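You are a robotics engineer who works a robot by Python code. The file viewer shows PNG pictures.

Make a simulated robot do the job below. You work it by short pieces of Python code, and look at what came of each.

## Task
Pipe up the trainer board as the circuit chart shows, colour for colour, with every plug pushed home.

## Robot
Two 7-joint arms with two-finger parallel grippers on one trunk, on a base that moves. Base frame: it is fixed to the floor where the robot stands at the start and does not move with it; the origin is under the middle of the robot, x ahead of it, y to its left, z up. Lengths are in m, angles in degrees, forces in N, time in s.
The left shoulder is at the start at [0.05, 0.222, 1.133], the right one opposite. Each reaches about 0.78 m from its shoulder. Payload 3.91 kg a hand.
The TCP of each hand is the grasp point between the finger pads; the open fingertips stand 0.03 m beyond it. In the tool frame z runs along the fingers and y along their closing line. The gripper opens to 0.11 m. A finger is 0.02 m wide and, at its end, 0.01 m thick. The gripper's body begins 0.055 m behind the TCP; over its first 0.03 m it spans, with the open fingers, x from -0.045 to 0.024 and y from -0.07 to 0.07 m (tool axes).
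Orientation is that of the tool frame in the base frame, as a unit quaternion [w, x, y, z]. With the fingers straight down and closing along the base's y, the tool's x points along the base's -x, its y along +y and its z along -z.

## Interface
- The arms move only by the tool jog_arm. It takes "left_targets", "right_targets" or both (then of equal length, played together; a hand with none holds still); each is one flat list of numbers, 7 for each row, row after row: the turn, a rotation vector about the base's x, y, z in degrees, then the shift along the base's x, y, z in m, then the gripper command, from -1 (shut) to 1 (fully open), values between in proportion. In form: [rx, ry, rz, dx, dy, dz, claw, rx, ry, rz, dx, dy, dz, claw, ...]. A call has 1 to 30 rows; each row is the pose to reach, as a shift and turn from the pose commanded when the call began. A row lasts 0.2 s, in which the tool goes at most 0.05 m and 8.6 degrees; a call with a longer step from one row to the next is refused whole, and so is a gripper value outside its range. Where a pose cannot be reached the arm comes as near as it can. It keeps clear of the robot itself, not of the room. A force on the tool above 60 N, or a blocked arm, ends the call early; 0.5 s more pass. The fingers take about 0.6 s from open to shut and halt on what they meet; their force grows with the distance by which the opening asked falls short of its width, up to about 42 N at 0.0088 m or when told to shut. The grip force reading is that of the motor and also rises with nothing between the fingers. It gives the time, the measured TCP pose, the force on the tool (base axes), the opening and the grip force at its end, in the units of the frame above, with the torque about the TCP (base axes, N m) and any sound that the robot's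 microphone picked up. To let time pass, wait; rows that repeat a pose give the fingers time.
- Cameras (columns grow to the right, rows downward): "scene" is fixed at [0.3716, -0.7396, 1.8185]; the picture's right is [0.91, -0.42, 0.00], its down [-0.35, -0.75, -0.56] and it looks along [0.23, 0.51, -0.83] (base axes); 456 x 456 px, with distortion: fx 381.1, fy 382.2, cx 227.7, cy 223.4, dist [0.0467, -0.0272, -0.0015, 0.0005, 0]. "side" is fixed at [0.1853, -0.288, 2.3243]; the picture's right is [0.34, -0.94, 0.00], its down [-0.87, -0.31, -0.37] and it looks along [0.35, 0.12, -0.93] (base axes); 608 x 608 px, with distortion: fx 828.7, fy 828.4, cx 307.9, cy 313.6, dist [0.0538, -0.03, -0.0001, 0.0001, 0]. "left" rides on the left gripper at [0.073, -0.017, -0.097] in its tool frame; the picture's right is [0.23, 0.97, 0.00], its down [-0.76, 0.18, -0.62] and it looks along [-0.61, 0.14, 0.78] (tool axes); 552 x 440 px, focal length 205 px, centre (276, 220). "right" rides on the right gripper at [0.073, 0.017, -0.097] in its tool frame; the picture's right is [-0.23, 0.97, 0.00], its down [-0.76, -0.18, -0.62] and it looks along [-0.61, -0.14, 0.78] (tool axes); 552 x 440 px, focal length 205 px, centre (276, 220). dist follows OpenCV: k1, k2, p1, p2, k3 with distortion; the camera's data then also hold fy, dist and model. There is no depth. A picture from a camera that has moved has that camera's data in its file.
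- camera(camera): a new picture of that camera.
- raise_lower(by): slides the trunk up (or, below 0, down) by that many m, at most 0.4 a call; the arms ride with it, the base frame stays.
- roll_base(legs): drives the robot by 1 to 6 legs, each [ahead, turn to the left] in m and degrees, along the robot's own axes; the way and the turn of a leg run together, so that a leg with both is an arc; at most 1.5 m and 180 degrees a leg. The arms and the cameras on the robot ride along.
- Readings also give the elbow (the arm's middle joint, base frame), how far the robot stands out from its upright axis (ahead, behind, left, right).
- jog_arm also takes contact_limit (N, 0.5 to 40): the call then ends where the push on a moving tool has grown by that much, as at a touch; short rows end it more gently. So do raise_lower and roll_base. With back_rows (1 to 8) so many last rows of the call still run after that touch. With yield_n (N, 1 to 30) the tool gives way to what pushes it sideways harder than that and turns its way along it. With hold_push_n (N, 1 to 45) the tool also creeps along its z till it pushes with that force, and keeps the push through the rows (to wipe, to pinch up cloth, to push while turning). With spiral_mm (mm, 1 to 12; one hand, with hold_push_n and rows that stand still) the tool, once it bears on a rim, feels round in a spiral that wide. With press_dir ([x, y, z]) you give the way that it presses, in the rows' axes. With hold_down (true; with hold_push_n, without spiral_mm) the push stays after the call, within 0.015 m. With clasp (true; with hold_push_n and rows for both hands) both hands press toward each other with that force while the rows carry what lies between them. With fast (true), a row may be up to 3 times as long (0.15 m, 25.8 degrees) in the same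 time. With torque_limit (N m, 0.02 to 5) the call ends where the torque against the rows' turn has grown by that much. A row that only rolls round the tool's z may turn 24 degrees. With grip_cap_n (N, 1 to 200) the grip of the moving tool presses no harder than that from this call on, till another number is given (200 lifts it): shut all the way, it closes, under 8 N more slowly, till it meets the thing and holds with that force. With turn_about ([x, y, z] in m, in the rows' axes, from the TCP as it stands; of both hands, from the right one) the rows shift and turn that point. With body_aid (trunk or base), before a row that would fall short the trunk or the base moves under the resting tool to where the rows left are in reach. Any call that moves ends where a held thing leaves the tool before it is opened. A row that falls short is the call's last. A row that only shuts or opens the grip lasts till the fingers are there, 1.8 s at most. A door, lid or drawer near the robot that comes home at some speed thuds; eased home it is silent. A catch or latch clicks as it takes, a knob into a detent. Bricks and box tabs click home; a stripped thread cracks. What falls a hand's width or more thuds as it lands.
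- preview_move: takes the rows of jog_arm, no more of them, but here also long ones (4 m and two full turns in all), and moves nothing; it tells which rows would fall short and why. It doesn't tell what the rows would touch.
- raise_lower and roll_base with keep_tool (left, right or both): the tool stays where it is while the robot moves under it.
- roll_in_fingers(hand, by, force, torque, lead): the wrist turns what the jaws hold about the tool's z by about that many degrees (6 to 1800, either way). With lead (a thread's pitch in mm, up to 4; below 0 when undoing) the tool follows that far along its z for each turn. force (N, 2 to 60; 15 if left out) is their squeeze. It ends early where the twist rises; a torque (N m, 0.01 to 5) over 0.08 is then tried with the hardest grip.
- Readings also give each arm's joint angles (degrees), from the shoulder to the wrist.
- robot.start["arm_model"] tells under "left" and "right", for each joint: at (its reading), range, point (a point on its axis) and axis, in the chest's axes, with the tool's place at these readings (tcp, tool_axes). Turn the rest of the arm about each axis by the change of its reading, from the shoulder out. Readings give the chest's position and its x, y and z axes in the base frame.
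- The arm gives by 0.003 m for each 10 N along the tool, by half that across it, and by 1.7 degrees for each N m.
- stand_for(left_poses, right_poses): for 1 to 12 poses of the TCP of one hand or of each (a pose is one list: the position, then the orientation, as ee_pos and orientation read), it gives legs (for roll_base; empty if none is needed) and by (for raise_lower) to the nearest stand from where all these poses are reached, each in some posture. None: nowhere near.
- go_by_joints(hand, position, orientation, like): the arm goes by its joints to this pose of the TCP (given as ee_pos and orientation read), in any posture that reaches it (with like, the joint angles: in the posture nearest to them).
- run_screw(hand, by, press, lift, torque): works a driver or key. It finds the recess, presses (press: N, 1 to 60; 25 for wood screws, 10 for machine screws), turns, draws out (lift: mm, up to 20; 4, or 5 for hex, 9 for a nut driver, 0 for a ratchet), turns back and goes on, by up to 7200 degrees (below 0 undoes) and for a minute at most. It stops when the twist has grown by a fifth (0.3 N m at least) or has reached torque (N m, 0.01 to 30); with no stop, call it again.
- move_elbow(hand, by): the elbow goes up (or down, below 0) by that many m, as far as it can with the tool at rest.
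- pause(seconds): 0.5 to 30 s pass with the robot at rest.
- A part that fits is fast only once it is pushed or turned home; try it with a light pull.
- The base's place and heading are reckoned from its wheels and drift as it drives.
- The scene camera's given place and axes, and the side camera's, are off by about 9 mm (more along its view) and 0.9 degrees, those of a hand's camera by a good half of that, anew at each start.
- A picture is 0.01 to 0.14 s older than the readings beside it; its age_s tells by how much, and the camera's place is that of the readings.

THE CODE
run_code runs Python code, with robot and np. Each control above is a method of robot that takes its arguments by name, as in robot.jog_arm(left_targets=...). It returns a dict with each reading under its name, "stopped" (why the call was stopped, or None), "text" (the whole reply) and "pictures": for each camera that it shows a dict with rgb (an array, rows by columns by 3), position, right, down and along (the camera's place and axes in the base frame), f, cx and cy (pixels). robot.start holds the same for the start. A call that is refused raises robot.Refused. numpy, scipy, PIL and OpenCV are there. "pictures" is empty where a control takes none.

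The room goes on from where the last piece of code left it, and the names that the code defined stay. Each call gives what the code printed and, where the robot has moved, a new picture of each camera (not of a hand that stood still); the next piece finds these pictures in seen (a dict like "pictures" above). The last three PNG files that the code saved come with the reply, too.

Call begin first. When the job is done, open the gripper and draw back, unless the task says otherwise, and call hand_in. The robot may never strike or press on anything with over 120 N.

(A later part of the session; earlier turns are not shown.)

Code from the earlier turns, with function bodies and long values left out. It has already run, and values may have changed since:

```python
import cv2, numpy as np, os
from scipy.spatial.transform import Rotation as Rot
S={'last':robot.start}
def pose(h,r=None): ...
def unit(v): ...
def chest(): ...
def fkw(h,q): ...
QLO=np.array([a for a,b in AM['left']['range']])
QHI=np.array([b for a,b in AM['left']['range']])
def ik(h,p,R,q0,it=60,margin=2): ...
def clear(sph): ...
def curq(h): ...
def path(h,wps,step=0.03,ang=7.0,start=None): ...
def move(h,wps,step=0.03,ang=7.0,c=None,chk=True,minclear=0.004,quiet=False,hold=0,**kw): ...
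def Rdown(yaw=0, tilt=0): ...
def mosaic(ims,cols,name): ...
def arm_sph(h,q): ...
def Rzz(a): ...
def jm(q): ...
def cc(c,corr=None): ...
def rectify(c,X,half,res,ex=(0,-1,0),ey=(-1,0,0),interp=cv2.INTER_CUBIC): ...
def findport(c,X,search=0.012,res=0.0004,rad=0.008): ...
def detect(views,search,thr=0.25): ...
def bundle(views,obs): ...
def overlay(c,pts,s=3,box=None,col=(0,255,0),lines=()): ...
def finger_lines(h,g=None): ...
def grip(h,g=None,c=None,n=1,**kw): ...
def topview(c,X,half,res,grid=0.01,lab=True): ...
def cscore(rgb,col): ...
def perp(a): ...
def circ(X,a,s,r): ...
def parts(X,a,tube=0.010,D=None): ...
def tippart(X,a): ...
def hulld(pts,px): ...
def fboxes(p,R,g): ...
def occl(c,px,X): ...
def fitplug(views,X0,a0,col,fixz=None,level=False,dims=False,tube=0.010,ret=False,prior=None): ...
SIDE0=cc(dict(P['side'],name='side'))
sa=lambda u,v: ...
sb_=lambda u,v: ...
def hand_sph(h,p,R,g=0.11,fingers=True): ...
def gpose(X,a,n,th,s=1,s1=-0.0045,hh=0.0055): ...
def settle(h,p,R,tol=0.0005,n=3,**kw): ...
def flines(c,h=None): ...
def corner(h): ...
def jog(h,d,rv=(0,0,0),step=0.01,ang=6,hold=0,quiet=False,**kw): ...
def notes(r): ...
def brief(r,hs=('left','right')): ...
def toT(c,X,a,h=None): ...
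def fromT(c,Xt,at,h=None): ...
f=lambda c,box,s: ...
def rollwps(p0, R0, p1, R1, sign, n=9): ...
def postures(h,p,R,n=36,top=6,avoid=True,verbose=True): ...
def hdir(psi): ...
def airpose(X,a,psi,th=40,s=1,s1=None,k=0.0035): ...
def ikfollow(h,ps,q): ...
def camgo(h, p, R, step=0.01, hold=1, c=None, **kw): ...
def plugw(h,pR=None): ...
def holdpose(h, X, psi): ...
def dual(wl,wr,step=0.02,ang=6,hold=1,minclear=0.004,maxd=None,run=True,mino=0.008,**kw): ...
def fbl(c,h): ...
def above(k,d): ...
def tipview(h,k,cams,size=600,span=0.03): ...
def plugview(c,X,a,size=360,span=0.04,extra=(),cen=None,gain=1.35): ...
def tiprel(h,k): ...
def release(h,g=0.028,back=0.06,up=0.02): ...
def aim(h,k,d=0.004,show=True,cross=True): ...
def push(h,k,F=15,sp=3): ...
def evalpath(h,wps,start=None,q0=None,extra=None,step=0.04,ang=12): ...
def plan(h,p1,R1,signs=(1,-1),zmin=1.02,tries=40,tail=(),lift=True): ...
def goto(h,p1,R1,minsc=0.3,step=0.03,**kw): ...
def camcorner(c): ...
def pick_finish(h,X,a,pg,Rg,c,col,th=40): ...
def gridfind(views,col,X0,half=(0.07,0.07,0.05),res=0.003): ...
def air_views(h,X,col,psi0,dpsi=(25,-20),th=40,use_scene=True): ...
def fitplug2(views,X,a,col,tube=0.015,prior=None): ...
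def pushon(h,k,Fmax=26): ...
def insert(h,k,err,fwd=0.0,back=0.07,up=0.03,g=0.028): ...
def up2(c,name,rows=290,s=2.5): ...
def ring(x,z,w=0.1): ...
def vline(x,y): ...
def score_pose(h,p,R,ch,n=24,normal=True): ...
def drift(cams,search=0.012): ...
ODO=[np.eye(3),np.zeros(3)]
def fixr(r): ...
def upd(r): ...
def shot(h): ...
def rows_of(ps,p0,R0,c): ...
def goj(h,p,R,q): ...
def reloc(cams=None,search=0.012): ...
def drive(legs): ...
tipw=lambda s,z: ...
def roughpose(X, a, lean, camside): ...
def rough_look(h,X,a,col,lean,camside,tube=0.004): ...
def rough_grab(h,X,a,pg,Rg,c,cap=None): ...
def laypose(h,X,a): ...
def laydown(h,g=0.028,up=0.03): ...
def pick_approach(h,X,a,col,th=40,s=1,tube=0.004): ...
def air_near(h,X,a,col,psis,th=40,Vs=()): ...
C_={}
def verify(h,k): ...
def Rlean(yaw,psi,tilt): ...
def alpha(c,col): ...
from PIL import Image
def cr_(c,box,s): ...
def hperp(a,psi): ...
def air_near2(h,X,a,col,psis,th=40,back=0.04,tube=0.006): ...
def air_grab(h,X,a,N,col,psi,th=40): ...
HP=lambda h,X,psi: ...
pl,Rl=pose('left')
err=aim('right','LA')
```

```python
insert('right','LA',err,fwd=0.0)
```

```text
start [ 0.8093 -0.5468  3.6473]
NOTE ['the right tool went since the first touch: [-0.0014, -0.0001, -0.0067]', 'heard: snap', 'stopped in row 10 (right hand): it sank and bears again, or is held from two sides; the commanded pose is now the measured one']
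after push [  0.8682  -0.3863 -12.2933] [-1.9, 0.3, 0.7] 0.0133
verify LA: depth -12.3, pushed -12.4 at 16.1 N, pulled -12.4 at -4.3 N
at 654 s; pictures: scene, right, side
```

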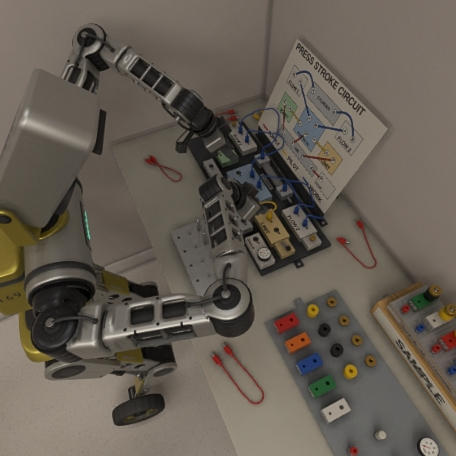

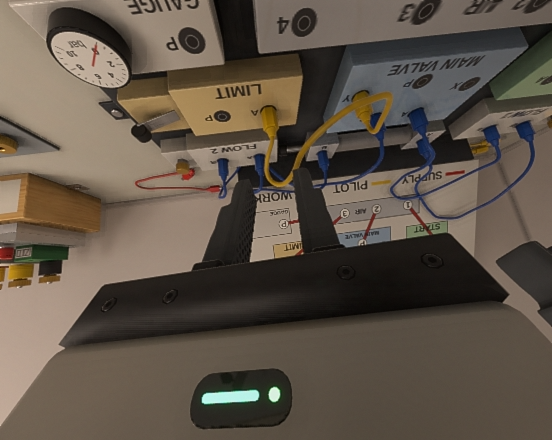

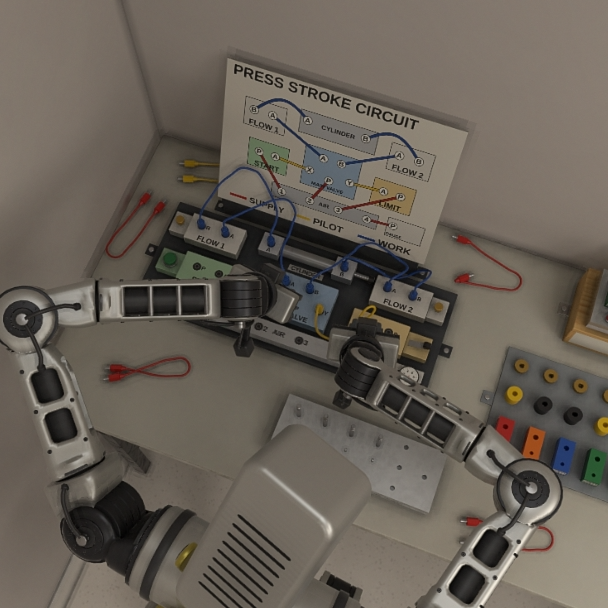

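```python
pr_,Rr=pose('right')
move('right',[(pr_+[-0.025,-0.02,0.02],Rr),(pr_+[-0.03,-0.08,0.08],Rr),(np.array([0.66,-0.36,1.1]),Rdown(30,30))],step=0.025,hold=1)
c2=shot('side');c1=shot('scene')
mosaic([cr_(c1,(220,130,340,250),5),cr_(c2,(290,250,410,370),5)],2,'a.png')
```

```text
check right ikerr 0.0000 hand 0.079 pegs arm 0.167 pegs other 0.041 q [ 105.   42.  -87.  101.  -89.   73. -156.]
right [ 0.6591 -0.3579  1.1004] F [-0.3, -0.8, 0.2] gap 0.0284 gf 0.1 q [ 104   42  -86  101  -89   74 -156] elb [ 0.39 -0.63  1.21]
at 657 s; pictures: scene, right, side, a.png
```

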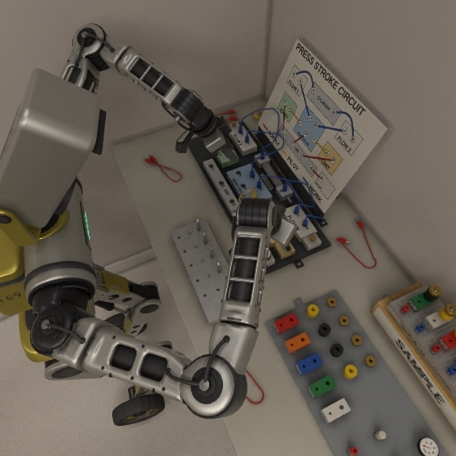

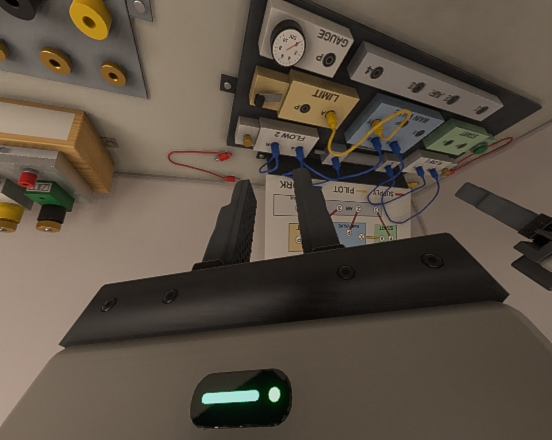

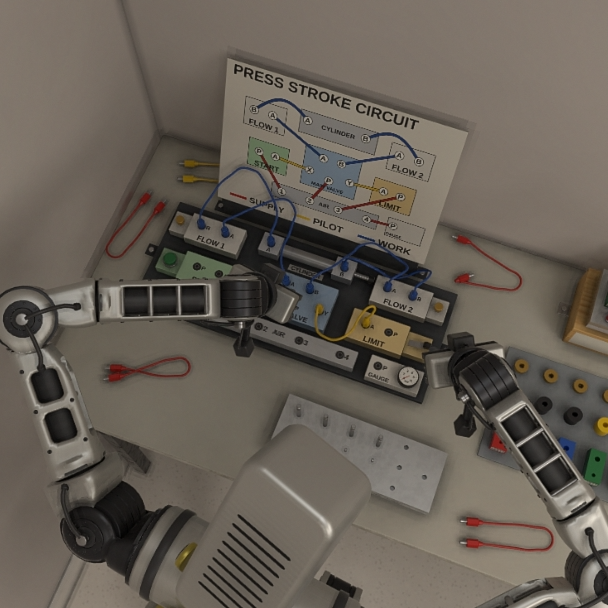

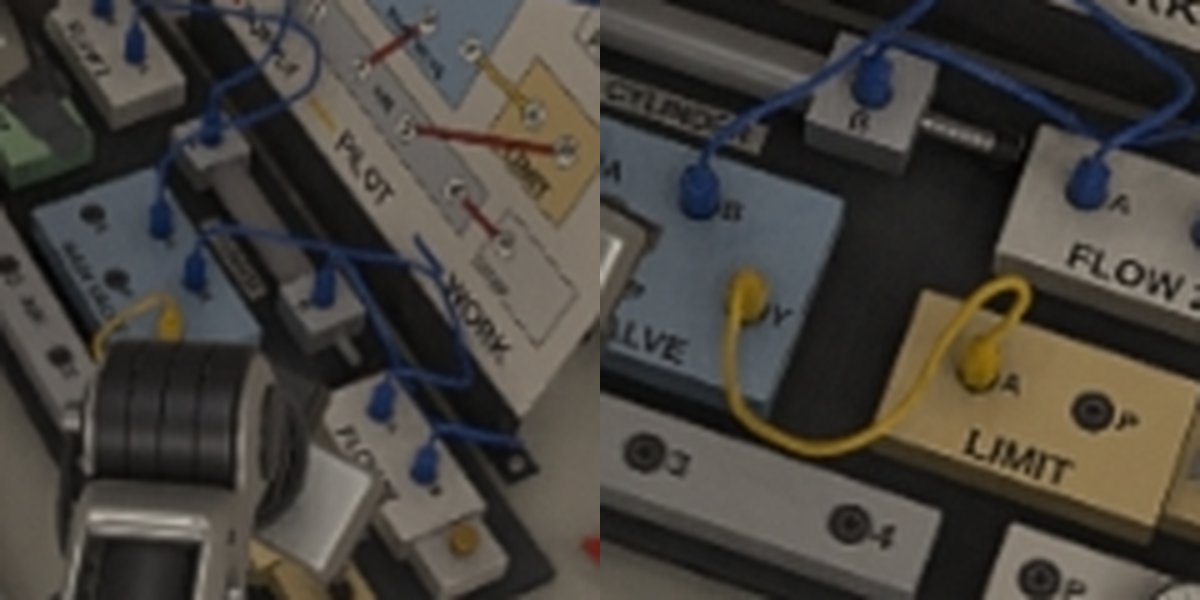

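```python
print(S['last']['robot x, y, heading'],S['last']['stands out'],chest(),ODO)
```

```text
[0.1676, -0.186, -6.4] [0.54, 0.293, 0.491, 0.47] (array([ 0.1691, -0.1873,  1.1435]), array([[ 0.993 ,  0.1185,  0.    ],
       [-0.1185,  0.993 ,  0.0001],
       [ 0.    , -0.0001,  1.    ]])) [array([[ 1.    ,  0.0061,  0.    ],
       [-0.0061,  1.    ,  0.    ],
       [ 0.    ,  0.    ,  1.    ]]), array([0.0015, 0.0011, 0.    ])]
at 657 s; pictures: none, as the robot has not moved
```

```python
import contextlib
@contextlib.contextmanager
def simstand(x,y,hd,z=None):
    old=dict(S['last']); c,C=chest()
    S['last']['chest position']=np.array([x,y,c[2] if z is None else z]); S['last']['chest axes']=Rzz(hd).T
    try: yield
    finally: S['last']=old
def roughpose2(X,a,lean,camside,roll=0,yaw=0,g=0.028):
    a=unit(np.array(a)*[1,1,0]); a=Rzz(yaw)@a
    p,R=roughpose(X,a,lean,camside); Rr=Rot.from_rotvec(a*np.radians(roll)).as_matrix()
    Xc=np.r_[X[:2],0.8555]; p=Xc+Rr@(p-Xc); R=Rr@R
    cs=np.array([[x,y,0.03] for x in(-0.01,0.01) for y in(-g/2-0.01,g/2+0.01)])@R.T+p
    p=p+R[:,2]*((0.8505-cs[:,2].min())/R[2,2])
    return p,R
X,a=C_['Y1a']; res=[]
for h in('left','right'):
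  for cs in(1,-1):
    for lean in(-30,-20,-10,0,10,20,30,40):
      for roll in(0,8,15):
        for yaw in(0,-15,15):
          p,R=roughpose2(X,a,lean,cs,roll,yaw)
          hs=hand_sph(h,p,R,0.028,fingers=False); cl=clear(hs); res.append((round(cl[0],3),h,cs,lean,roll,yaw,cl[1],np.round(R[:,2],2)))
res.sort(key=lambda t:-t[0])
for r_ in res[:30]: print(r_)
```

```text
(0.006, 'left', -1, -10, 0, 0, 'lwall', array([ 0.04, -0.17, -0.98]))
(0.005, 'left', -1, 0, 0, 0, 'bwall', array([ 0.,  0., -1.]))
(0.004, 'left', -1, -10, 0, 15, 'lwall', array([ 0.09, -0.15, -0.98]))
(0.004, 'left', -1, 0, 0, 15, 'bwall', array([ 0.,  0., -1.]))
(0.004, 'right', -1, -10, 0, 15, 'lwall', array([ 0.09, -0.15, -0.98]))
(0.003, 'left', -1, -10, 0, -15, 'lwall', array([-0.  , -0.17, -0.98]))
(0.003, 'right', -1, -10, 0, -15, 'lwall', array([-0.  , -0.17, -0.98]))
(0.002, 'right', -1, -10, 0, 0, 'chart', array([ 0.04, -0.17, -0.98]))
(0.001, 'right', -1, 0, 0, 15, 'chart', array([ 0.,  0., -1.]))
(-0.0, 'left', 1, 0, 0, 0, 'bwall', array([ 0.,  0., -1.]))
(-0.001, 'left', -1, 10, 0, 0, 'bwall', array([-0.04,  0.17, -0.98]))
(-0.003, 'left', 1, -10, 0, 15, 'lwall', array([ 0.09, -0.15, -0.98]))
(-0.003, 'left', 1, 0, 0, 15, 'bwall', array([ 0.,  0., -1.]))
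(-0.003, 'right', 1, 0, 0, 15, 'bwall', array([ 0.,  0., -1.]))
(-0.004, 'left', 1, 0, 0, -15, 'lwall', array([ 0.,  0., -1.]))
(-0.004, 'right', 1, 0, 0, -15, 'lwall', array([ 0.,  0., -1.]))
(-0.004, 'right', -1, 10, 0, 15, 'bwall', array([-0.09,  0.15, -0.98]))
(-0.005, 'left', -1, -10, 8, 15, 'lwall', array([-0.03, -0.22, -0.98]))
(-0.005, 'right', 1, 0, 0, 0, 'lwall', array([ 0.,  0., -1.]))
(-0.005, 'right', -1, -10, 8, 15, 'lwall', array([-0.03, -0.22, -0.98]))
(-0.006, 'left', -1, -10, 8, 0, 'bwall', array([-0.09, -0.2 , -0.98]))
(-0.006, 'left', -1, 0, 0, -15, 'chart', array([ 0.,  0., -1.]))
(-0.006, 'right', -1, -10, 8, 0, 'bwall', array([-0.09, -0.2 , -0.98]))
(-0.007, 'left', 1, 10, 0, 0, 'chart', array([-0.04,  0.17, -0.98]))
(-0.007, 'left', -1, 10, 0, -15, 'chart', array([ 0.  ,  0.17, -0.98]))
(-0.007, 'left', -1, 10, 0, 15, 'bwall', array([-0.09,  0.15, -0.98]))
(-0.007, 'right', 1, 10, 0, 0, 'chart', array([-0.04,  0.17, -0.98]))
(-0.008, 'right', -1, 0, 8, 15, 'bwall', array([-0.12, -0.07, -0.99]))
(-0.008, 'right', -1, 10, 0, 0, 'chart', array([-0.04,  0.17, -0.98]))
(-0.011, 'left', 1, 0, 8, -15, 'bwall', array([-0.14,  0.  , -0.99]))
at 657 s; pictures: none, as the robot has not moved
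```

```python
def tippose(xy,R,z=0.8505,g=0.0):
    cs=np.array([[x,y,0.03] for x in(-0.01,0.01) for y in(-g/2-0.01,g/2+0.01)])@R.T
    lo=cs[:,2].min(); mid=np.array([0.01 if (R[2,0]<0) else -0.01,0,0.03])@R.T
    return np.array([xy[0]-mid[0],xy[1]-mid[1],z-lo]),R
Rk=Rdown(5,30)
PK=[tippose((0.945,0.243),Rk),tippose((0.89,0.235),Rk)]
XR,aR=C_['R2a']
PR2=roughpose2(XR,aR,25,-1,roll=8,yaw=12,g=0.024)
print([clear(hand_sph('left',*P,0.0,fingers=False)) for P in PK],clear(hand_sph('left',*PR2,0.024,fingers=False)),PR2[1][:,2])
q0=curq('left'); c0,C0=chest(); pl,Rl=pose('left')
for bx in(0.24,0.28,0.32):
  for by in(-0.19,-0.14):
    for hd in(0,10,20):
      with simstand(bx,by,hd):
        st=fkw('left',q0)[:2]; out=[]
        e0=clear(arm_sph('left',q0))[0]
        q=q0
        for P in [(np.array([0.85,0.2,1.05]),Rk),PK[0],PK[1],PR2]:
            for pp in path('left',[P],0.03,8,st): q,e=ik('left',*pp,q)
            st=P; out.append('e%.3f c%.3f j4 %d jm%d'%(e,clear(arm_sph('left',q))[0],q[3],jm(q)))
        print(bx,by,hd,'%.3f'%e0,out)
```

```text
[(0.012971656966276234, 'lwall'), (0.014662832134252863, 'btn')] (0.004557590316050419, 'lwall') [ 0.4264  0.1129 -0.8975]
0.24 -0.19 0 0.021 ['e0.000 c-0.000 j4 72 jm16', 'e0.032 c0.058 j4 37 jm3', 'e0.000 c0.019 j4 51 jm6', 'e0.000 c-0.009 j4 63 jm3']
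0.24 -0.19 10 -0.012 ['e0.000 c0.027 j4 57 jm10', 'e0.057 c0.062 j4 35 jm3', 'e0.015 c0.048 j4 39 jm3', 'e0.013 c0.017 j4 53 jm3']
0.24 -0.19 20 -0.032 ['e0.021 c0.049 j4 47 jm9', 'e0.096 c0.063 j4 38 jm9', 'e0.148 c0.007 j4 29 jm9', 'e0.050 c0.029 j4 51 jm9']
0.24 -0.14 0 -0.029 ['e0.000 c-0.037 j4 76 jm25', 'e0.011 c0.032 j4 34 jm3', 'e0.000 c-0.025 j4 59 jm18', 'e0.000 c-0.051 j4 70 jm14']
0.24 -0.14 10 -0.062 ['e0.000 c-0.011 j4 63 jm19', 'e0.038 c0.047 j4 28 jm2', 'e0.000 c0.016 j4 39 jm6', 'e0.000 c-0.023 j4 55 jm7']
0.24 -0.14 20 -0.082 ['e0.000 c0.031 j4 43 jm8', 'e0.074 c0.047 j4 30 jm4', 'e0.025 c0.049 j4 29 jm4', 'e0.018 c0.012 j4 43 jm4']
0.28 -0.19 0 0.021 ['e0.000 c-0.024 j4 84 jm22', 'e0.009 c0.029 j4 47 jm4', 'e0.000 c-0.014 j4 68 jm15', 'e0.000 c-0.034 j4 77 jm10']
0.28 -0.19 10 -0.012 ['e0.000 c-0.003 j4 72 jm17', 'e0.047 c0.047 j4 37 jm5', 'e0.000 c0.014 j4 53 jm7', 'e0.000 c-0.013 j4 64 jm5']
0.28 -0.19 20 -0.032 ['e0.000 c0.028 j4 57 jm9', 'e0.057 c0.064 j4 35 jm2', 'e0.015 c0.049 j4 39 jm2', 'e0.014 c0.018 j4 53 jm2']
0.28 -0.14 0 -0.029 ['e0.000 c-0.061 j4 89 jm22', 'e0.000 c-0.003 j4 51 jm11', 'e0.000 c-0.042 j4 74 jm18', 'e0.000 c-0.062 j4 83 jm13']
0.28 -0.14 10 -0.062 ['e0.000 c-0.039 j4 77 jm26', 'e0.011 c0.025 j4 35 jm5', 'e0.000 c-0.029 j4 60 jm19', 'e0.000 c-0.055 j4 71 jm16']
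0.28 -0.14 20 -0.082 ['e0.000 c-0.009 j4 63 jm18', 'e0.038 c0.048 j4 28 jm2', 'e0.000 c0.017 j4 39 jm6', 'e0.000 c-0.022 j4 55 jm6']
0.32 -0.19 0 0.021 ['e0.000 c-0.044 j4 95 jm20', 'e0.000 c0.006 j4 61 jm9', 'e0.000 c-0.026 j4 80 jm14', 'e0.000 c-0.043 j4 88 jm10']
0.32 -0.19 10 -0.012 ['e0.000 c-0.025 j4 85 jm23', 'e0.009 c0.023 j4 48 jm6', 'e0.000 c-0.018 j4 69 jm17', 'e0.000 c-0.038 j4 78 jm12']
0.32 -0.19 20 -0.032 ['e0.000 c-0.000 j4 72 jm17', 'e0.056 c0.040 j4 36 jm5', 'e0.000 c0.015 j4 53 jm7', 'e0.000 c-0.012 j4 64 jm5']
0.32 -0.14 0 -0.029 ['e0.000 c-0.081 j4 100 jm21', 'e0.000 c-0.035 j4 68 jm20', 'e0.000 c-0.065 j4 86 jm14', 'e0.000 c-0.083 j4 94 jm10']
0.32 -0.14 10 -0.062 ['e0.000 c-0.061 j4 89 jm26', 'e0.000 c-0.010 j4 52 jm13', 'e0.000 c-0.047 j4 75 jm20', 'e0.000 c-0.065 j4 84 jm16']
0.32 -0.14 20 -0.082 ['e0.000 c-0.036 j4 77 jm26', 'e0.012 c0.026 j4 36 jm5', 'e0.000 c-0.028 j4 60 jm19', 'e0.000 c-0.053 j4 71 jm16']
at 657 s; pictures: none, as the robot has not moved
```

```python
for (bx,by,hd,z) in [(0.30,-0.17,0,1.14),(0.30,-0.17,0,1.24),(0.30,-0.12,0,1.14)]:
    with simstand(bx,by,hd,z):
        print('stand',bx,by,hd,z)
        for P in [PK[0],PR2]:
            postures('left',*P,avoid=False,top=4); print()
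print(QLO,QHI)
```

```text
stand 0.3 -0.17 0 1.14
  0.47 clear 0.045 lwall other 1.000 jm 19 [ 97  -2 128  57 -91 -44 -58] [0.65 0.06 1.16]
  0.47 clear 0.045 lwall other 1.000 jm 19 [ 93  -4 118  57 -82 -49 -57] [0.65 0.05 1.15]
  0.46 clear 0.045 lwall other 1.000 jm 17 [ 89  -6 109  57 -74 -53 -56] [0.65 0.04 1.13]
  0.45 clear 0.045 lwall other 1.000 jm 16 [ 84  -7 100  57 -66 -58 -54] [0.65 0.03 1.11]

  0.45 clear 0.043 lwall other 1.000 jm 14 [105  -9 128  86 -82 -43 -88] [0.64 0.02 1.21]
  0.31 clear 0.043 lwall other 1.000 jm 14 [105  -9 128  86  98  43  92] [0.64 0.02 1.21]
  0.28 clear 0.043 lwall other 1.000 jm 11 [110  -4 136  86 -88 -37 -89] [0.63 0.04 1.23]
  0.25 clear 0.043 lwall other 1.000 jm 10 [100 -13 120  86 -76 -50 -86] [0.64 0.   1.18]

stand 0.3 -0.17 0 1.24
  0.46 clear 0.045 lwall other 1.000 jm 18 [ 82   3 129  42 -87 -37 -55] [0.64 0.08 1.19]
  0.45 clear 0.045 lwall other 1.000 jm 24 [ 79   1 120  42 -78 -41 -55] [0.64 0.08 1.17]
  0.45 clear 0.045 lwall other 1.000 jm 23 [ 76   0 110  42 -70 -45 -53] [0.64 0.07 1.16]
  0.45 clear 0.045 lwall other 1.000 jm 22 [ 73  -1 101  42 -62 -48 -51] [0.63 0.06 1.15]

  0.46 clear 0.043 lwall other 1.000 jm 16 [ 91  -6 131  76 -69 -39 -93] [0.65 0.04 1.23]
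  0.41 clear 0.043 lwall other 1.000 jm 18 [ 40  -5  48  76 -19 -78 -49] [0.55 0.04 1.02]
  0.41 clear 0.043 lwall other 1.000 jm 22 [ 36  -1  40  76 -12 -80 -43] [0.54 0.06 1.01]
  0.41 clear 0.043 lwall other 1.000 jm 13 [ 86 -10 122  76 -64 -45 -89] [0.64 0.02 1.21]

stand 0.3 -0.12 0 1.14
  0.46 clear 0.045 lwall other 1.000 jm 15 [100  -8 132  63 -92 -39 -57] [0.64 0.07 1.18]
  0.39 clear 0.043 table other 1.000 jm 35 [ 47  21  -7  63  20 -80   1] [0.57 0.21 0.97]
  0.36 clear 0.041 board other 1.000 jm 16 [ 57  -7  45  63 -26 -78 -31] [0.61 0.08 0.99]
  0.32 clear 0.045 lwall other 1.000 jm 15 [100  -8 132  63  88  39 123] [0.64 0.07 1.18]

  0.15 clear 0.043 lwall other 1.000 jm 8 [109 -15 134  91 -81 -39 -87] [0.63 0.04 1.22]
  0.11 clear 0.029 table other 1.000 jm 8 [ 47 -15  45  91 -30 -92 -50] [0.57 0.04 0.95]
  0.01 clear 0.043 lwall other 1.000 jm 5 [114 -10 142  91 -87 -31 -88] [0.63 0.06 1.25]
  0.00 clear 0.043 lwall other 1.000 jm 8 [109 -15 134  91  99  39  93] [0.63 0.04 1.22]

[ -66.  -23. -147.    2. -164. -115. -172.] [170. 147. 147. 144. 164. 115. 172.]
at 657 s; pictures: none, as the robot has not moved
```

```python
def swivel(h,p,R,q0,n=40,st=4):
    # self-motion samples both ways from q0
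    q0,e=ik(h,p,R,q0,it=200); out=[]
    if e>0.002: return out
    out=[q0]
    for sg in(1,-1):
        q=q0.copy(); prev=None
        for i in range(n):
            X,Rt,pts,axs=fkw(h,q); J=np.vstack([np.cross(axs,X-pts).T,0.3*axs.T]); v=np.linalg.svd(J)[2][-1]
            if prev is None: v=v*sg
            elif v@prev<0: v=-v
            prev=v; q1,e=ik(h,p,R,q+v*st*2)
            if e>0.002 or jm(q1)<3: break
            q=q1; out.append(q)
    return out
def bestq(h,P,q0):
    L=[(min(clear(arm_sph(h,q))[0]/0.045,jm(q)/15,(q[3]-5)/25),q) for q in swivel(h,*P,q0)]
    return max(L,key=lambda t:t[0]) if L else (-1,None)
qs=np.array([110,45,-110,55,-80,60,-130.])
for z in(1.1,1.2):
 for bx in(0.27,0.31):
  for by in(-0.24,-0.18):
    for hd in(-20,-8,4):
      with simstand(bx,by,hd,z):
        o=[bestq('left',P,qs) for P in [PK[0],PR2]]
        print(z,bx,by,hd,[('%.2f'%s,None if q is None else np.round(q).astype(int).tolist()) for s,q in o])
```

```text
1.1 0.27 -0.24 -20 [('-1.00', None), ('-1.00', None)]
1.1 0.27 -0.24 -8 [('-1.00', None), ('-1.00', None)]
1.1 0.27 -0.24 4 [('-1.00', None), ('-1.00', None)]
1.1 0.27 -0.18 -20 [('0.17', [31, 68, -16, 69, -119, 69, -169]), ('0.48', [-17, 123, -29, 93, -68, 23, -165])]
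1.1 0.27 -0.18 -8 [('0.34', [102, 54, -126, 56, -76, 43, -167]), ('-0.83', [39, 68, -31, 85, -121, 76, -168])]
1.1 0.27 -0.18 4 [('-1.00', None), ('-0.23', [113, 45, -141, 73, -78, 41, -164])]
1.1 0.31 -0.24 -20 [('-1.00', None), ('-1.00', None)]
1.1 0.31 -0.24 -8 [('-1.00', None), ('-0.15', [117, 84, -128, 86, -99, 55, -170])]
1.1 0.31 -0.24 4 [('-1.00', None), ('-1.00', None)]
1.1 0.31 -0.18 -20 [('0.02', [10, 64, 11, 81, -126, 76, -168]), ('0.65', [-13, 129, -40, 102, -69, 15, -162])]
1.1 0.31 -0.18 -8 [('0.05', [45, 55, -26, 71, -128, 74, -168]), ('-0.96', [18, 67, -7, 96, -125, 81, -168])]
1.1 0.31 -0.18 4 [('0.33', [102, 39, -129, 55, -70, 41, -166]), ('-0.74', [119, 52, -144, 85, -87, 42, -156])]
1.2 0.27 -0.24 -20 [('-1.00', None), ('-1.00', None)]
1.2 0.27 -0.24 -8 [('-1.00', None), ('-1.00', None)]
1.2 0.27 -0.24 4 [('-1.00', None), ('-1.00', None)]
1.2 0.27 -0.18 -20 [('0.45', [95, 70, -134, 61, -75, 28, -165]), ('0.96', [-47, 123, -20, 87, -69, 6, -156])]
1.2 0.27 -0.18 -8 [('0.14', [79, 51, -107, 46, -82, 37, -170]), ('-0.55', [102, 65, -138, 79, -98, 34, -153])]
1.2 0.27 -0.18 4 [('-1.00', None), ('0.13', [99, 41, -143, 66, -78, 29, -162])]
1.2 0.31 -0.24 -20 [('-1.00', None), ('0.16', [107, 102, -131, 86, -105, 42, -170])]
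1.2 0.31 -0.24 -8 [('-1.00', None), ('0.16', [105, 76, -139, 80, -96, 34, -165])]
1.2 0.31 -0.24 4 [('-1.00', None), ('0.17', [90, 57, -120, 69, -92, 38, -169])]
1.2 0.31 -0.18 -20 [('0.10', [6, 62, -1, 74, -124, 59, -167]), ('0.95', [-40, 124, -29, 96, -147, 4, -80])]
1.2 0.31 -0.18 -8 [('0.30', [98, 54, -142, 63, -73, 24, -160]), ('-0.77', [12, 63, -14, 89, -130, 67, -167])]
1.2 0.31 -0.18 4 [('0.26', [77, 38, -100, 45, -91, 41, -168]), ('-0.51', [103, 49, -142, 79, -95, 31, -150])]
at 657 s; pictures: none, as the robot has not moved
```

```python
Rk=Rlean(185,5,32)
PK=[tippose((0.945,0.243),Rk),tippose((0.89,0.235),Rk)]
PR2=roughpose2(XR,aR,30,1,roll=8,yaw=18,g=0.024)
print([clear(hand_sph('left',*P,0.0,fingers=False)) for P in PK],clear(hand_sph('left',*PR2,0.024,fingers=False)),PR2[1][:,2])
qs=np.array([110,45,-110,55,-80,60,20.])
for z in(1.1,1.2):
 for bx in(0.27,0.31):
  for by in(-0.24,-0.18):
    for hd in(-8,4,16):
      with simstand(bx,by,hd,z):
        o=[bestq('left',P,qs) for P in [PK[0],PK[1],PR2]]
        print(z,bx,by,hd,[('%.2f'%s,None if q is None else np.round(q).astype(int).tolist()) for s,q in o])
```

```text
[(0.014842047005246339, 'lwall'), (0.01131658752903043, 'knob1')] (0.009967231528959574, 'lwall') [ 0.4898  0.1569 -0.8576]
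1.1 0.27 -0.24 -8 [('1.01', [93, 57, -111, 46, -75, 45, -1]), ('1.16', [38, 57, -14, 70, -127, 73, 3]), ('0.83', [25, 57, 1, 81, -135, 80, 1])]
1.1 0.27 -0.24 4 [('-1.00', None), ('1.19', [58, 38, -28, 55, -134, 72, -2]), ('1.06', [51, 46, -28, 69, -136, 77, 1])]
1.1 0.27 -0.24 16 [('-1.00', None), ('0.84', [87, 21, -104, 26, -73, 49, -8]), ('1.18', [98, 31, -125, 51, -76, 43, 6])]
1.1 0.27 -0.18 -8 [('1.01', [50, 42, -13, 59, -142, 76, 1]), ('0.41', [35, 48, -8, 79, -138, 80, 9]), ('0.20', [25, 49, 1, 90, -143, 87, 6])]
1.1 0.27 -0.18 4 [('1.01', [92, 32, -115, 37, -72, 45, 4]), ('0.77', [52, 32, -22, 66, -143, 78, 5]), ('0.34', [44, 36, -17, 78, -149, 86, 3])]
1.1 0.27 -0.18 16 [('-1.00', None), ('1.19', [68, 17, -41, 44, -137, 68, 2]), ('0.93', [58, 21, -31, 62, -149, 80, 1])]
1.1 0.31 -0.24 -8 [('1.01', [43, 55, -17, 63, -127, 72, 0]), ('0.79', [23, 60, -2, 82, -126, 75, 7]), ('0.64', [10, 60, 11, 91, -132, 81, 4])]
1.1 0.31 -0.24 4 [('1.01', [92, 44, -110, 46, -77, 46, 1]), ('1.06', [49, 45, -25, 70, -131, 75, 3]), ('0.76', [40, 50, -19, 81, -136, 80, 3])]
1.1 0.31 -0.24 16 [('-1.00', None), ('1.19', [99, 31, -126, 52, -65, 39, 4]), ('1.13', [57, 33, -34, 67, -139, 77, -1])]
1.1 0.31 -0.18 -8 [('0.52', [38, 45, -6, 74, -141, 81, 5]), ('0.10', [24, 48, 3, 91, -138, 85, 10]), ('-0.13', [13, 52, 9, 100, -141, 89, 9])]
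1.1 0.31 -0.18 4 [('0.96', [55, 29, -20, 58, -146, 77, 0]), ('0.40', [44, 38, -19, 79, -141, 82, 9]), ('0.13', [37, 41, -14, 90, -146, 89, 7])]
1.1 0.31 -0.18 16 [('1.01', [89, 18, -107, 32, -77, 48, 2]), ('0.81', [57, 20, -28, 63, -145, 78, 3]), ('0.48', [51, 27, -28, 76, -148, 85, 4])]
1.2 0.27 -0.24 -8 [('1.01', [76, 50, -106, 32, -65, 36, -11]), ('1.19', [32, 53, -19, 61, -126, 58, 1]), ('1.18', [18, 53, -5, 74, -137, 65, 1])]
1.2 0.27 -0.24 4 [('-1.00', None), ('1.19', [80, 42, -110, 44, -76, 34, 2]), ('1.18', [41, 39, -22, 61, -142, 65, -4])]
1.2 0.27 -0.24 16 [('-1.00', None), ('-1.00', None), ('1.18', [82, 28, -113, 40, -83, 37, 2])]
1.2 0.27 -0.18 -8 [('1.01', [45, 41, -22, 49, -136, 59, 1]), ('1.05', [27, 40, -3, 72, -145, 69, 3]), ('0.78', [17, 39, 5, 83, -152, 75, 1])]
1.2 0.27 -0.18 4 [('0.27', [75, 21, -102, 12, -69, 41, -12]), ('1.19', [45, 28, -21, 57, -146, 64, 1]), ('0.76', [36, 32, -17, 71, -153, 72, 2])]
1.2 0.27 -0.18 16 [('-1.00', None), ('0.97', [78, 16, -108, 29, -78, 38, 2]), ('1.02', [53, 20, -36, 53, -149, 64, 1])]
1.2 0.31 -0.24 -8 [('1.01', [88, 60, -127, 54, -66, 27, 1]), ('1.19', [17, 52, -3, 74, -131, 63, 2]), ('1.18', [8, 43, 16, 84, -146, 74, -6])]
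1.2 0.31 -0.24 4 [('1.01', [77, 37, -106, 32, -70, 37, -8]), ('1.19', [41, 41, -25, 61, -133, 62, -1]), ('1.18', [30, 42, -15, 74, -143, 69, -1])]
1.2 0.31 -0.24 16 [('-1.00', None), ('1.19', [80, 29, -109, 41, -77, 36, 0]), ('1.18', [47, 28, -29, 59, -146, 66, -6])]
1.2 0.31 -0.18 -8 [('1.01', [31, 40, -5, 65, -144, 67, 1]), ('1.04', [17, 38, 7, 83, -147, 73, 3]), ('0.76', [8, 38, 13, 93, -153, 78, 1])]
1.2 0.31 -0.18 4 [('1.01', [53, 31, -35, 48, -135, 58, 3]), ('1.03', [35, 31, -15, 71, -147, 70, 3]), ('0.69', [27, 34, -10, 83, -154, 76, 2])]
1.2 0.31 -0.18 16 [('-1.00', None), ('1.19', [51, 19, -33, 54, -144, 63, 2]), ('0.79', [43, 24, -29, 69, -152, 71, 2])]
at 657 s; pictures: none, as the robot has not moved
```

```python
def simseq(h,q,Ps,g=0.024):
    st=fkw(h,q)[:2]; out=[]
    for P in Ps:
        we=0;wa=9;m=99
        for pp in path(h,[P],0.03,8,st):
            q,e=ik(h,*pp,q); we=max(we,e); wa=min(wa,clear(arm_sph(h,q))[0]); m=min(m,jm(q))
        st=P; out.append((round(we,3),round(wa,3),int(m)))
    return out,q
# first: re-roll the left hand at the present stand
P0=(np.array([0.70,-0.06,1.12]),Rlean(180,0,30))
sc,W0,info=plan('left',*P0,signs=(1,-1))
q1=np.array(info['q'],float)
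best=[]
for z in(1.14,1.2,1.26):
 for bx in(0.25,0.28,0.31):
  for by in(-0.30,-0.26,-0.22):
    for hd in(-10,-3,4):
      with simstand(bx,by,hd,z):
        up_=lambda P,d:(P[0]+[0,0,d],P[1])
        o,q=simseq('left',q1,[(np.array([0.86,0.1,1.1]),Rk),up_(PK[0],0.08),PK[0],PK[1],up_(PK[1],0.05),up_(PR2,0.05),PR2,up_(PR2,0.2)])
        e=max(t[0] for t in o); c=min(t[1] for t in o); m=min(t[2] for t in o)
        if e<0.002: best.append((c,m,z,bx,by,hd,o))
best.sort(key=lambda t:-t[0])
for b in best[:10]: print(b)
```

```text
plan left 0.96 {'q': array([ 133,   40, -118,  103,  -86,   71,   66]), 'hand': 0.154, 'arm': 0.048, 'other': 0.14, 'body': 0.211, 'jm': 27, 'sg': -1}
(0.045, 10, 1.14, 0.28, -0.3, -10, [(0.0, 0.077, 20), (0.0, 0.045, 18), (0.0, 0.045, 25), (0.0, 0.049, 17), (0.0, 0.053, 17), (0.0, 0.053, 14), (0.0, 0.053, 10), (0.0, 0.053, 12)])
(0.045, 7, 1.14, 0.31, -0.3, -10, [(0.0, 0.065, 20), (0.0, 0.046, 14), (0.0, 0.045, 17), (0.0, 0.049, 10), (0.0, 0.053, 11), (0.0, 0.05, 12), (0.0, 0.051, 7), (0.0, 0.05, 10)])
(0.045, 13, 1.14, 0.31, -0.3, -3, [(0.0, 0.071, 22), (0.0, 0.045, 21), (0.0, 0.045, 28), (0.0, 0.049, 20), (0.0, 0.053, 20), (0.0, 0.051, 15), (0.0, 0.052, 13), (0.0, 0.049, 14)])
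(0.045, 2, 1.2, 0.31, -0.3, -10, [(0.0, 0.06, 16), (0.0, 0.045, 11), (0.0, 0.045, 19), (0.0, 0.049, 11), (0.0, 0.053, 8), (0.0, 0.053, 4), (0.0, 0.053, 2), (0.0, 0.05, 4)])
(0.045, 11, 1.2, 0.31, -0.3, -3, [(0.0, 0.066, 19), (0.0, 0.045, 17), (0.0, 0.045, 18), (0.0, 0.05, 23), (0.0, 0.053, 20), (0.0, 0.053, 11), (0.0, 0.053, 11), (0.0, 0.049, 11)])
(0.045, 2, 1.26, 0.31, -0.3, -10, [(0.0, 0.059, 12), (0.0, 0.045, 8), (0.0, 0.045, 5), (0.0, 0.049, 21), (0.0, 0.053, 11), (0.0, 0.053, 3), (0.0, 0.053, 3), (0.0, 0.05, 2)])
(0.03, 12, 1.14, 0.25, -0.26, -10, [(0.0, 0.061, 21), (0.0, 0.045, 20), (0.0, 0.045, 20), (0.0, 0.049, 20), (0.0, 0.053, 20), (0.0, 0.033, 15), (0.0, 0.035, 12), (0.0, 0.03, 13)])
(0.022, 14, 1.14, 0.28, -0.26, -3, [(0.0, 0.055, 23), (0.0, 0.045, 23), (0.0, 0.045, 29), (0.0, 0.049, 22), (0.0, 0.044, 22), (0.0, 0.024, 16), (0.0, 0.026, 14), (0.0, 0.022, 15)])
(0.022, 5, 1.2, 0.28, -0.26, -3, [(0.0, 0.05, 20), (0.0, 0.045, 20), (0.001, 0.045, 5), (0.0, 0.049, 24), (0.0, 0.052, 22), (0.0, 0.031, 13), (0.0, 0.036, 13), (0.0, 0.022, 13)])
(0.018, 8, 1.14, 0.28, -0.26, -10, [(0.0, 0.045, 20), (0.0, 0.044, 17), (0.0, 0.045, 22), (0.0, 0.044, 13), (0.0, 0.037, 14), (0.0, 0.019, 12), (0.0, 0.021, 8), (0.0, 0.018, 10)])
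at 657 s; pictures: none, as the robot has not moved
```

```python
goto('left',*P0,signs=(-1,))
c1=shot('scene');c2=shot('side')
mosaic([cr_(c1,(0,180,240,456),2.5),cr_(c2,(60,360,400,608),2.5)],2,'a.png') if False else None
Image.fromarray(cr_(c1,(0,160,260,456),3.5)).save('a.png')
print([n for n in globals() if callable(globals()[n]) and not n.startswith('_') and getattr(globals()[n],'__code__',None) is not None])
```

```text
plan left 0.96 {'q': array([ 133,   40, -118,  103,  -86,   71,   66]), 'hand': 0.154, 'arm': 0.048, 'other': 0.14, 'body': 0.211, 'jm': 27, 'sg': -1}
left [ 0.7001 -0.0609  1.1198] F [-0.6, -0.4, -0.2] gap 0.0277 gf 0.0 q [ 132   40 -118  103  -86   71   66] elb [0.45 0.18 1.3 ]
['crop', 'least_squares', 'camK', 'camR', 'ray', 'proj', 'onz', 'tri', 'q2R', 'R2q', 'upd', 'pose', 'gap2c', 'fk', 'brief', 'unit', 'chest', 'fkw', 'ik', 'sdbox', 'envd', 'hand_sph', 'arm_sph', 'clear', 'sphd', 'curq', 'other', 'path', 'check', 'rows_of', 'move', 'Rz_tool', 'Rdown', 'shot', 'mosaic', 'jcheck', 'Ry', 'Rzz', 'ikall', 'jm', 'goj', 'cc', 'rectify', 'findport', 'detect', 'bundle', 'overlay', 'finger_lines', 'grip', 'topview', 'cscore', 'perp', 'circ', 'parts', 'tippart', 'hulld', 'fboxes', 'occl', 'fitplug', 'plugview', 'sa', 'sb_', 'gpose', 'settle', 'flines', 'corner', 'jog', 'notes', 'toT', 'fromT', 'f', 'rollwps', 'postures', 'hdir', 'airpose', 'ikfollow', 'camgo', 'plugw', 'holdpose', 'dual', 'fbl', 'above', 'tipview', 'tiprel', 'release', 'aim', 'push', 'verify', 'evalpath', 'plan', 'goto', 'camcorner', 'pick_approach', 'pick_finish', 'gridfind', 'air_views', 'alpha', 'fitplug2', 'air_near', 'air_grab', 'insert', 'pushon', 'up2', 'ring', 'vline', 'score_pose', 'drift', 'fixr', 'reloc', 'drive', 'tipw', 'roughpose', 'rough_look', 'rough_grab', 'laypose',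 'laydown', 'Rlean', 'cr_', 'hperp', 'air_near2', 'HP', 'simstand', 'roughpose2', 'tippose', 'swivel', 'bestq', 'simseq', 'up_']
at 663 s; pictures: scene, left, side, a.png
```

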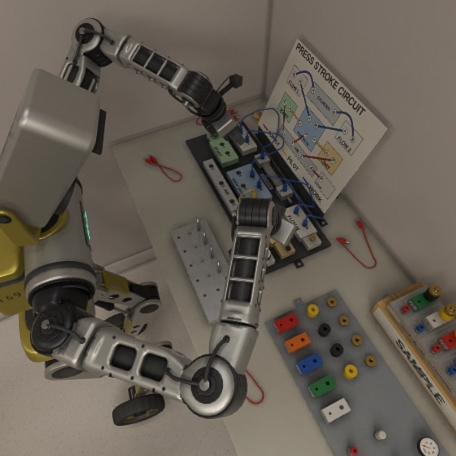

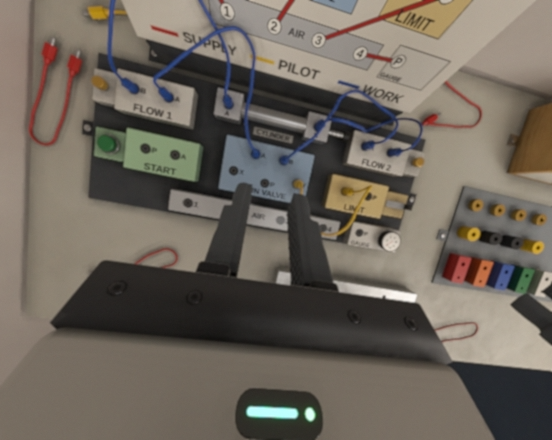

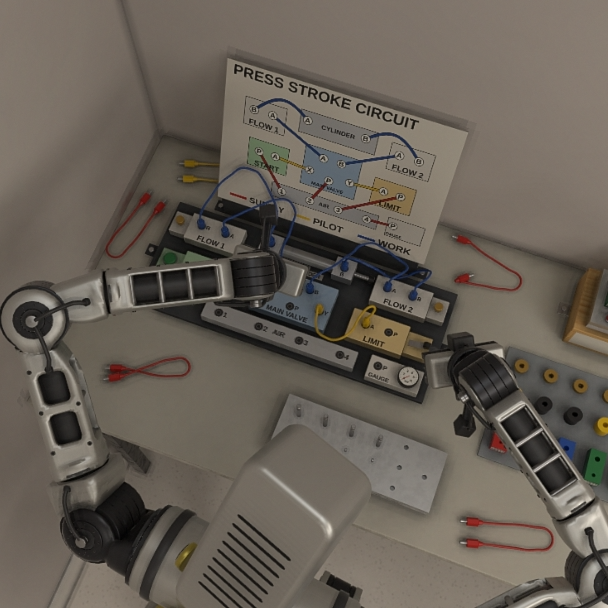

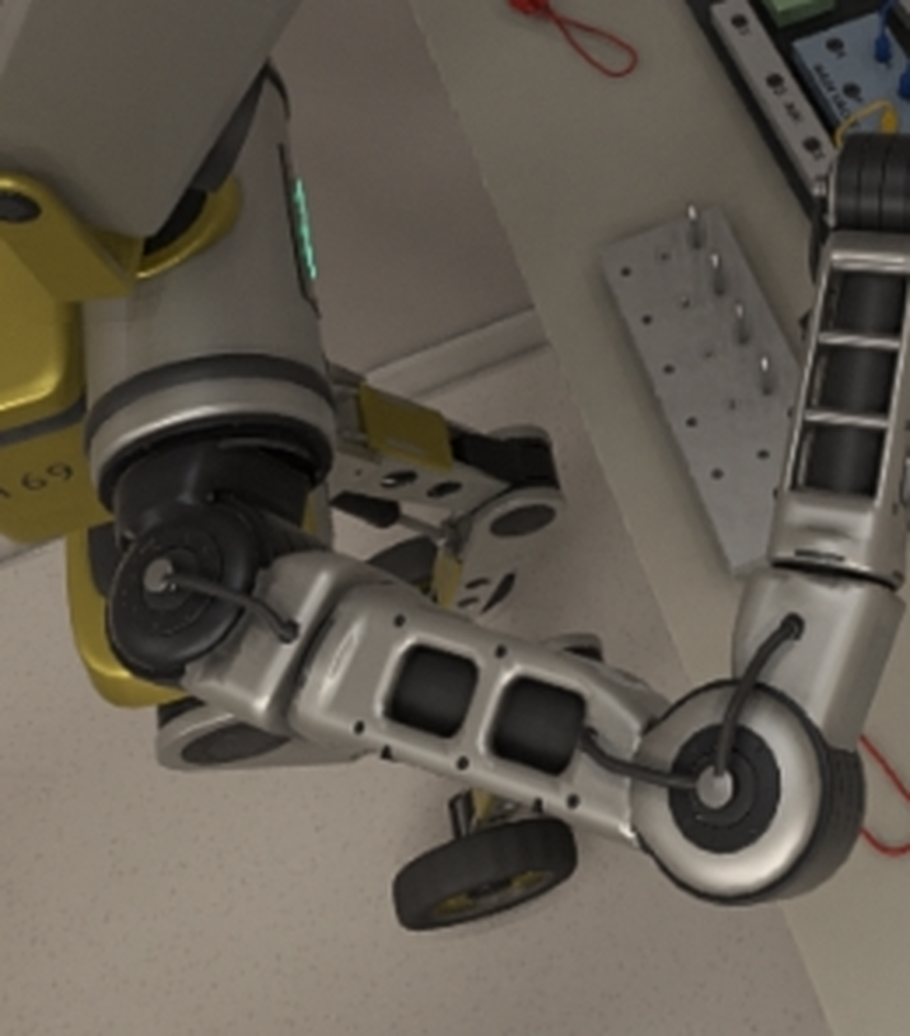

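```python
r=drive([[0,-55],[0.128,0],[0,55]])
print(r['time_s'] if 'time_s' in r else None, chest(), clear(arm_sph('left',curq('left'))))
```

```text
NOTE ['stops so far: 1', "stopped in leg 2: the robot was blocked (the scanner: something stands in the base's way); the commanded pose is now the measured one"]
[0.214, -0.2711, -60.7] [0.541, 0.293, 0.47, 0.469] [ 0.2142 -0.2692  1.1433]
670.1 (array([ 0.2142, -0.2692,  1.1433]), array([[ 0.489 ,  0.8723,  0.    ],
       [-0.8723,  0.489 ,  0.    ],
       [ 0.    ,  0.    ,  1.    ]])) (0.1747314556748248, 'pegs')
at 670 s; pictures: scene, right, left, side
```

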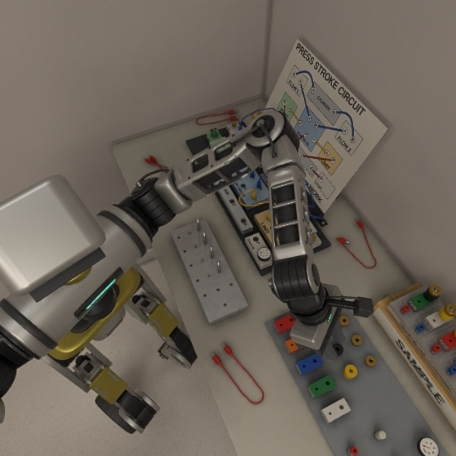

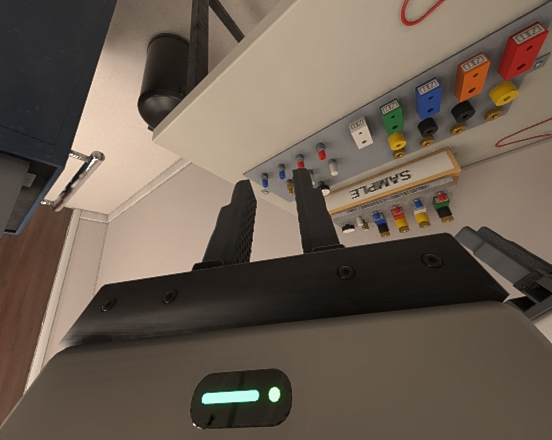

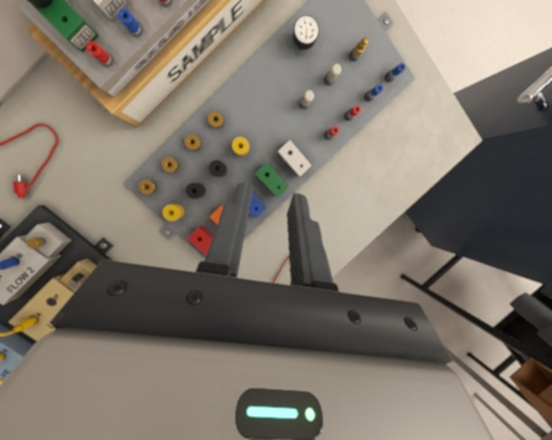

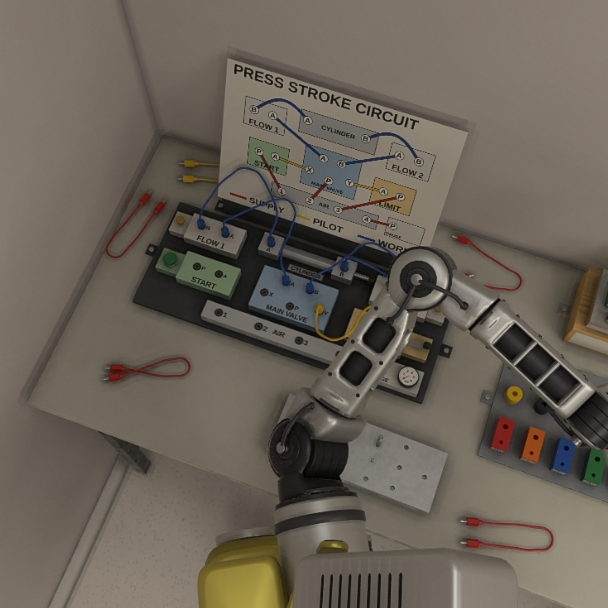

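```python
r=drive([[0,50]])
if not r['stopped']:
    r=drive([[0.06,0]])
print(chest(), clear(arm_sph('left',curq('left'))))
```

```text
NOTE ['stops so far: 1']
[0.2146, -0.269, -11.0] [0.541, 0.293, 0.47, 0.469] [ 0.2142 -0.269   1.1433]
NOTE ['the trunk leant on something, up to 43 N', 'stops so far: 2', 'stopped in leg 1: the robot was blocked (trunk on something outside, left, 0.85 m up); the commanded pose is now the measured one']
[0.256, -0.2779, -10.6] [0.542, 0.293, 0.47, 0.469] [ 0.2584 -0.2772  1.1443]
(array([ 0.2584, -0.2772,  1.1443]), array([[ 0.981 ,  0.1941,  0.0006],
       [-0.1941,  0.981 , -0.0001],
       [-0.0006,  0.    ,  1.    ]])) (0.1838603309703588, 'lwall')
at 676 s; pictures: scene, right, left, side
```

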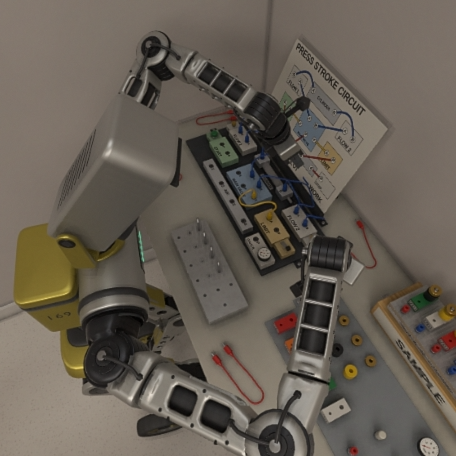

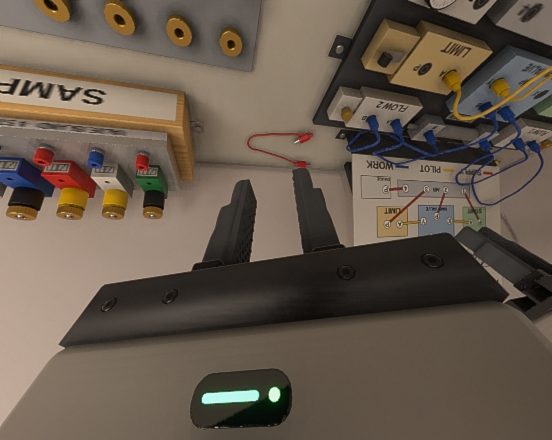

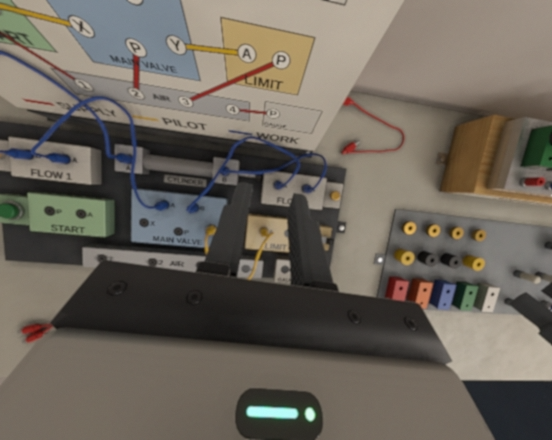

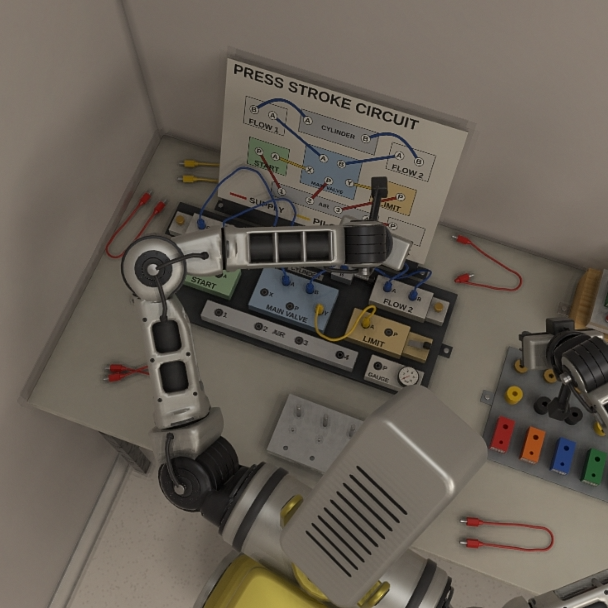

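```python
r=drive([[-0.02,0]])
print(r['text'])
reloc()
c2=shot('side'); d=np.abs(c2['rgb'].astype(int)-SIDE0['rgb'].astype(int)).max(2)
Image.fromarray(np.clip(d*3,0,255).astype(np.uint8)).resize((1000,1000)).save('a.png')
```

```text
NOTE ['stops so far: 2']
[0.2379, -0.2712, -10.9] [0.542, 0.293, 0.47, 0.469] [ 0.239  -0.2736  1.1439]
time_s: 677.2
left_ee_pos: [0.7782, -0.1844, 1.1198]
left_orientation: [0.007, 0.965, -0.036, 0.26]
left_ft_force: [0.3, -0.3, 0.0]
left_moment: [0.01, 0.01, 0.02]
left_finger_gap: 0.0277
left_grasp_force: 0.0
left_joint angles: [132.3, 39.6, -118.4, 102.8, -86.6, 71.2, 66.1]
left_elbow: [0.5419, 0.0737, 1.2991]
right_ee_pos: [0.7166, -0.4799, 1.0991]
right_orientation: [0.254, -0.215, 0.941, 0.059]
right_ft_force: [-0.6, 0.1, -0.6]
right_moment: [0.0, -0.01, 0.0]
right_finger_gap: 0.0284
right_grasp_force: 0.0
right_joint angles: [103.9, 42.0, -85.5, 101.1, -89.1, 73.7, -155.4]
right_elbow: [0.4374, -0.7238, 1.2007]
trunk travel left (down, up): [-0.386, 0.096]
robot x, y, heading: [0.2379, -0.2712, -10.9]
stands out: [0.542, 0.293, 0.47, 0.469]
chest position: [0.2392, -0.2733, 1.1439]
chest axes: [[0.9822, -0.1879, -0.0004], [0.1879, 0.9822, 0.0], [0.0004, -0.0001, 1.0]]
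stops so far: 2
drift n 5 shift mm [ 1.2625 -0.4758] turn -0.47 res [0.1 0.7 3.8 4.1 4.5]
at 678 s; pictures: scene, right, left, side, a.png
```

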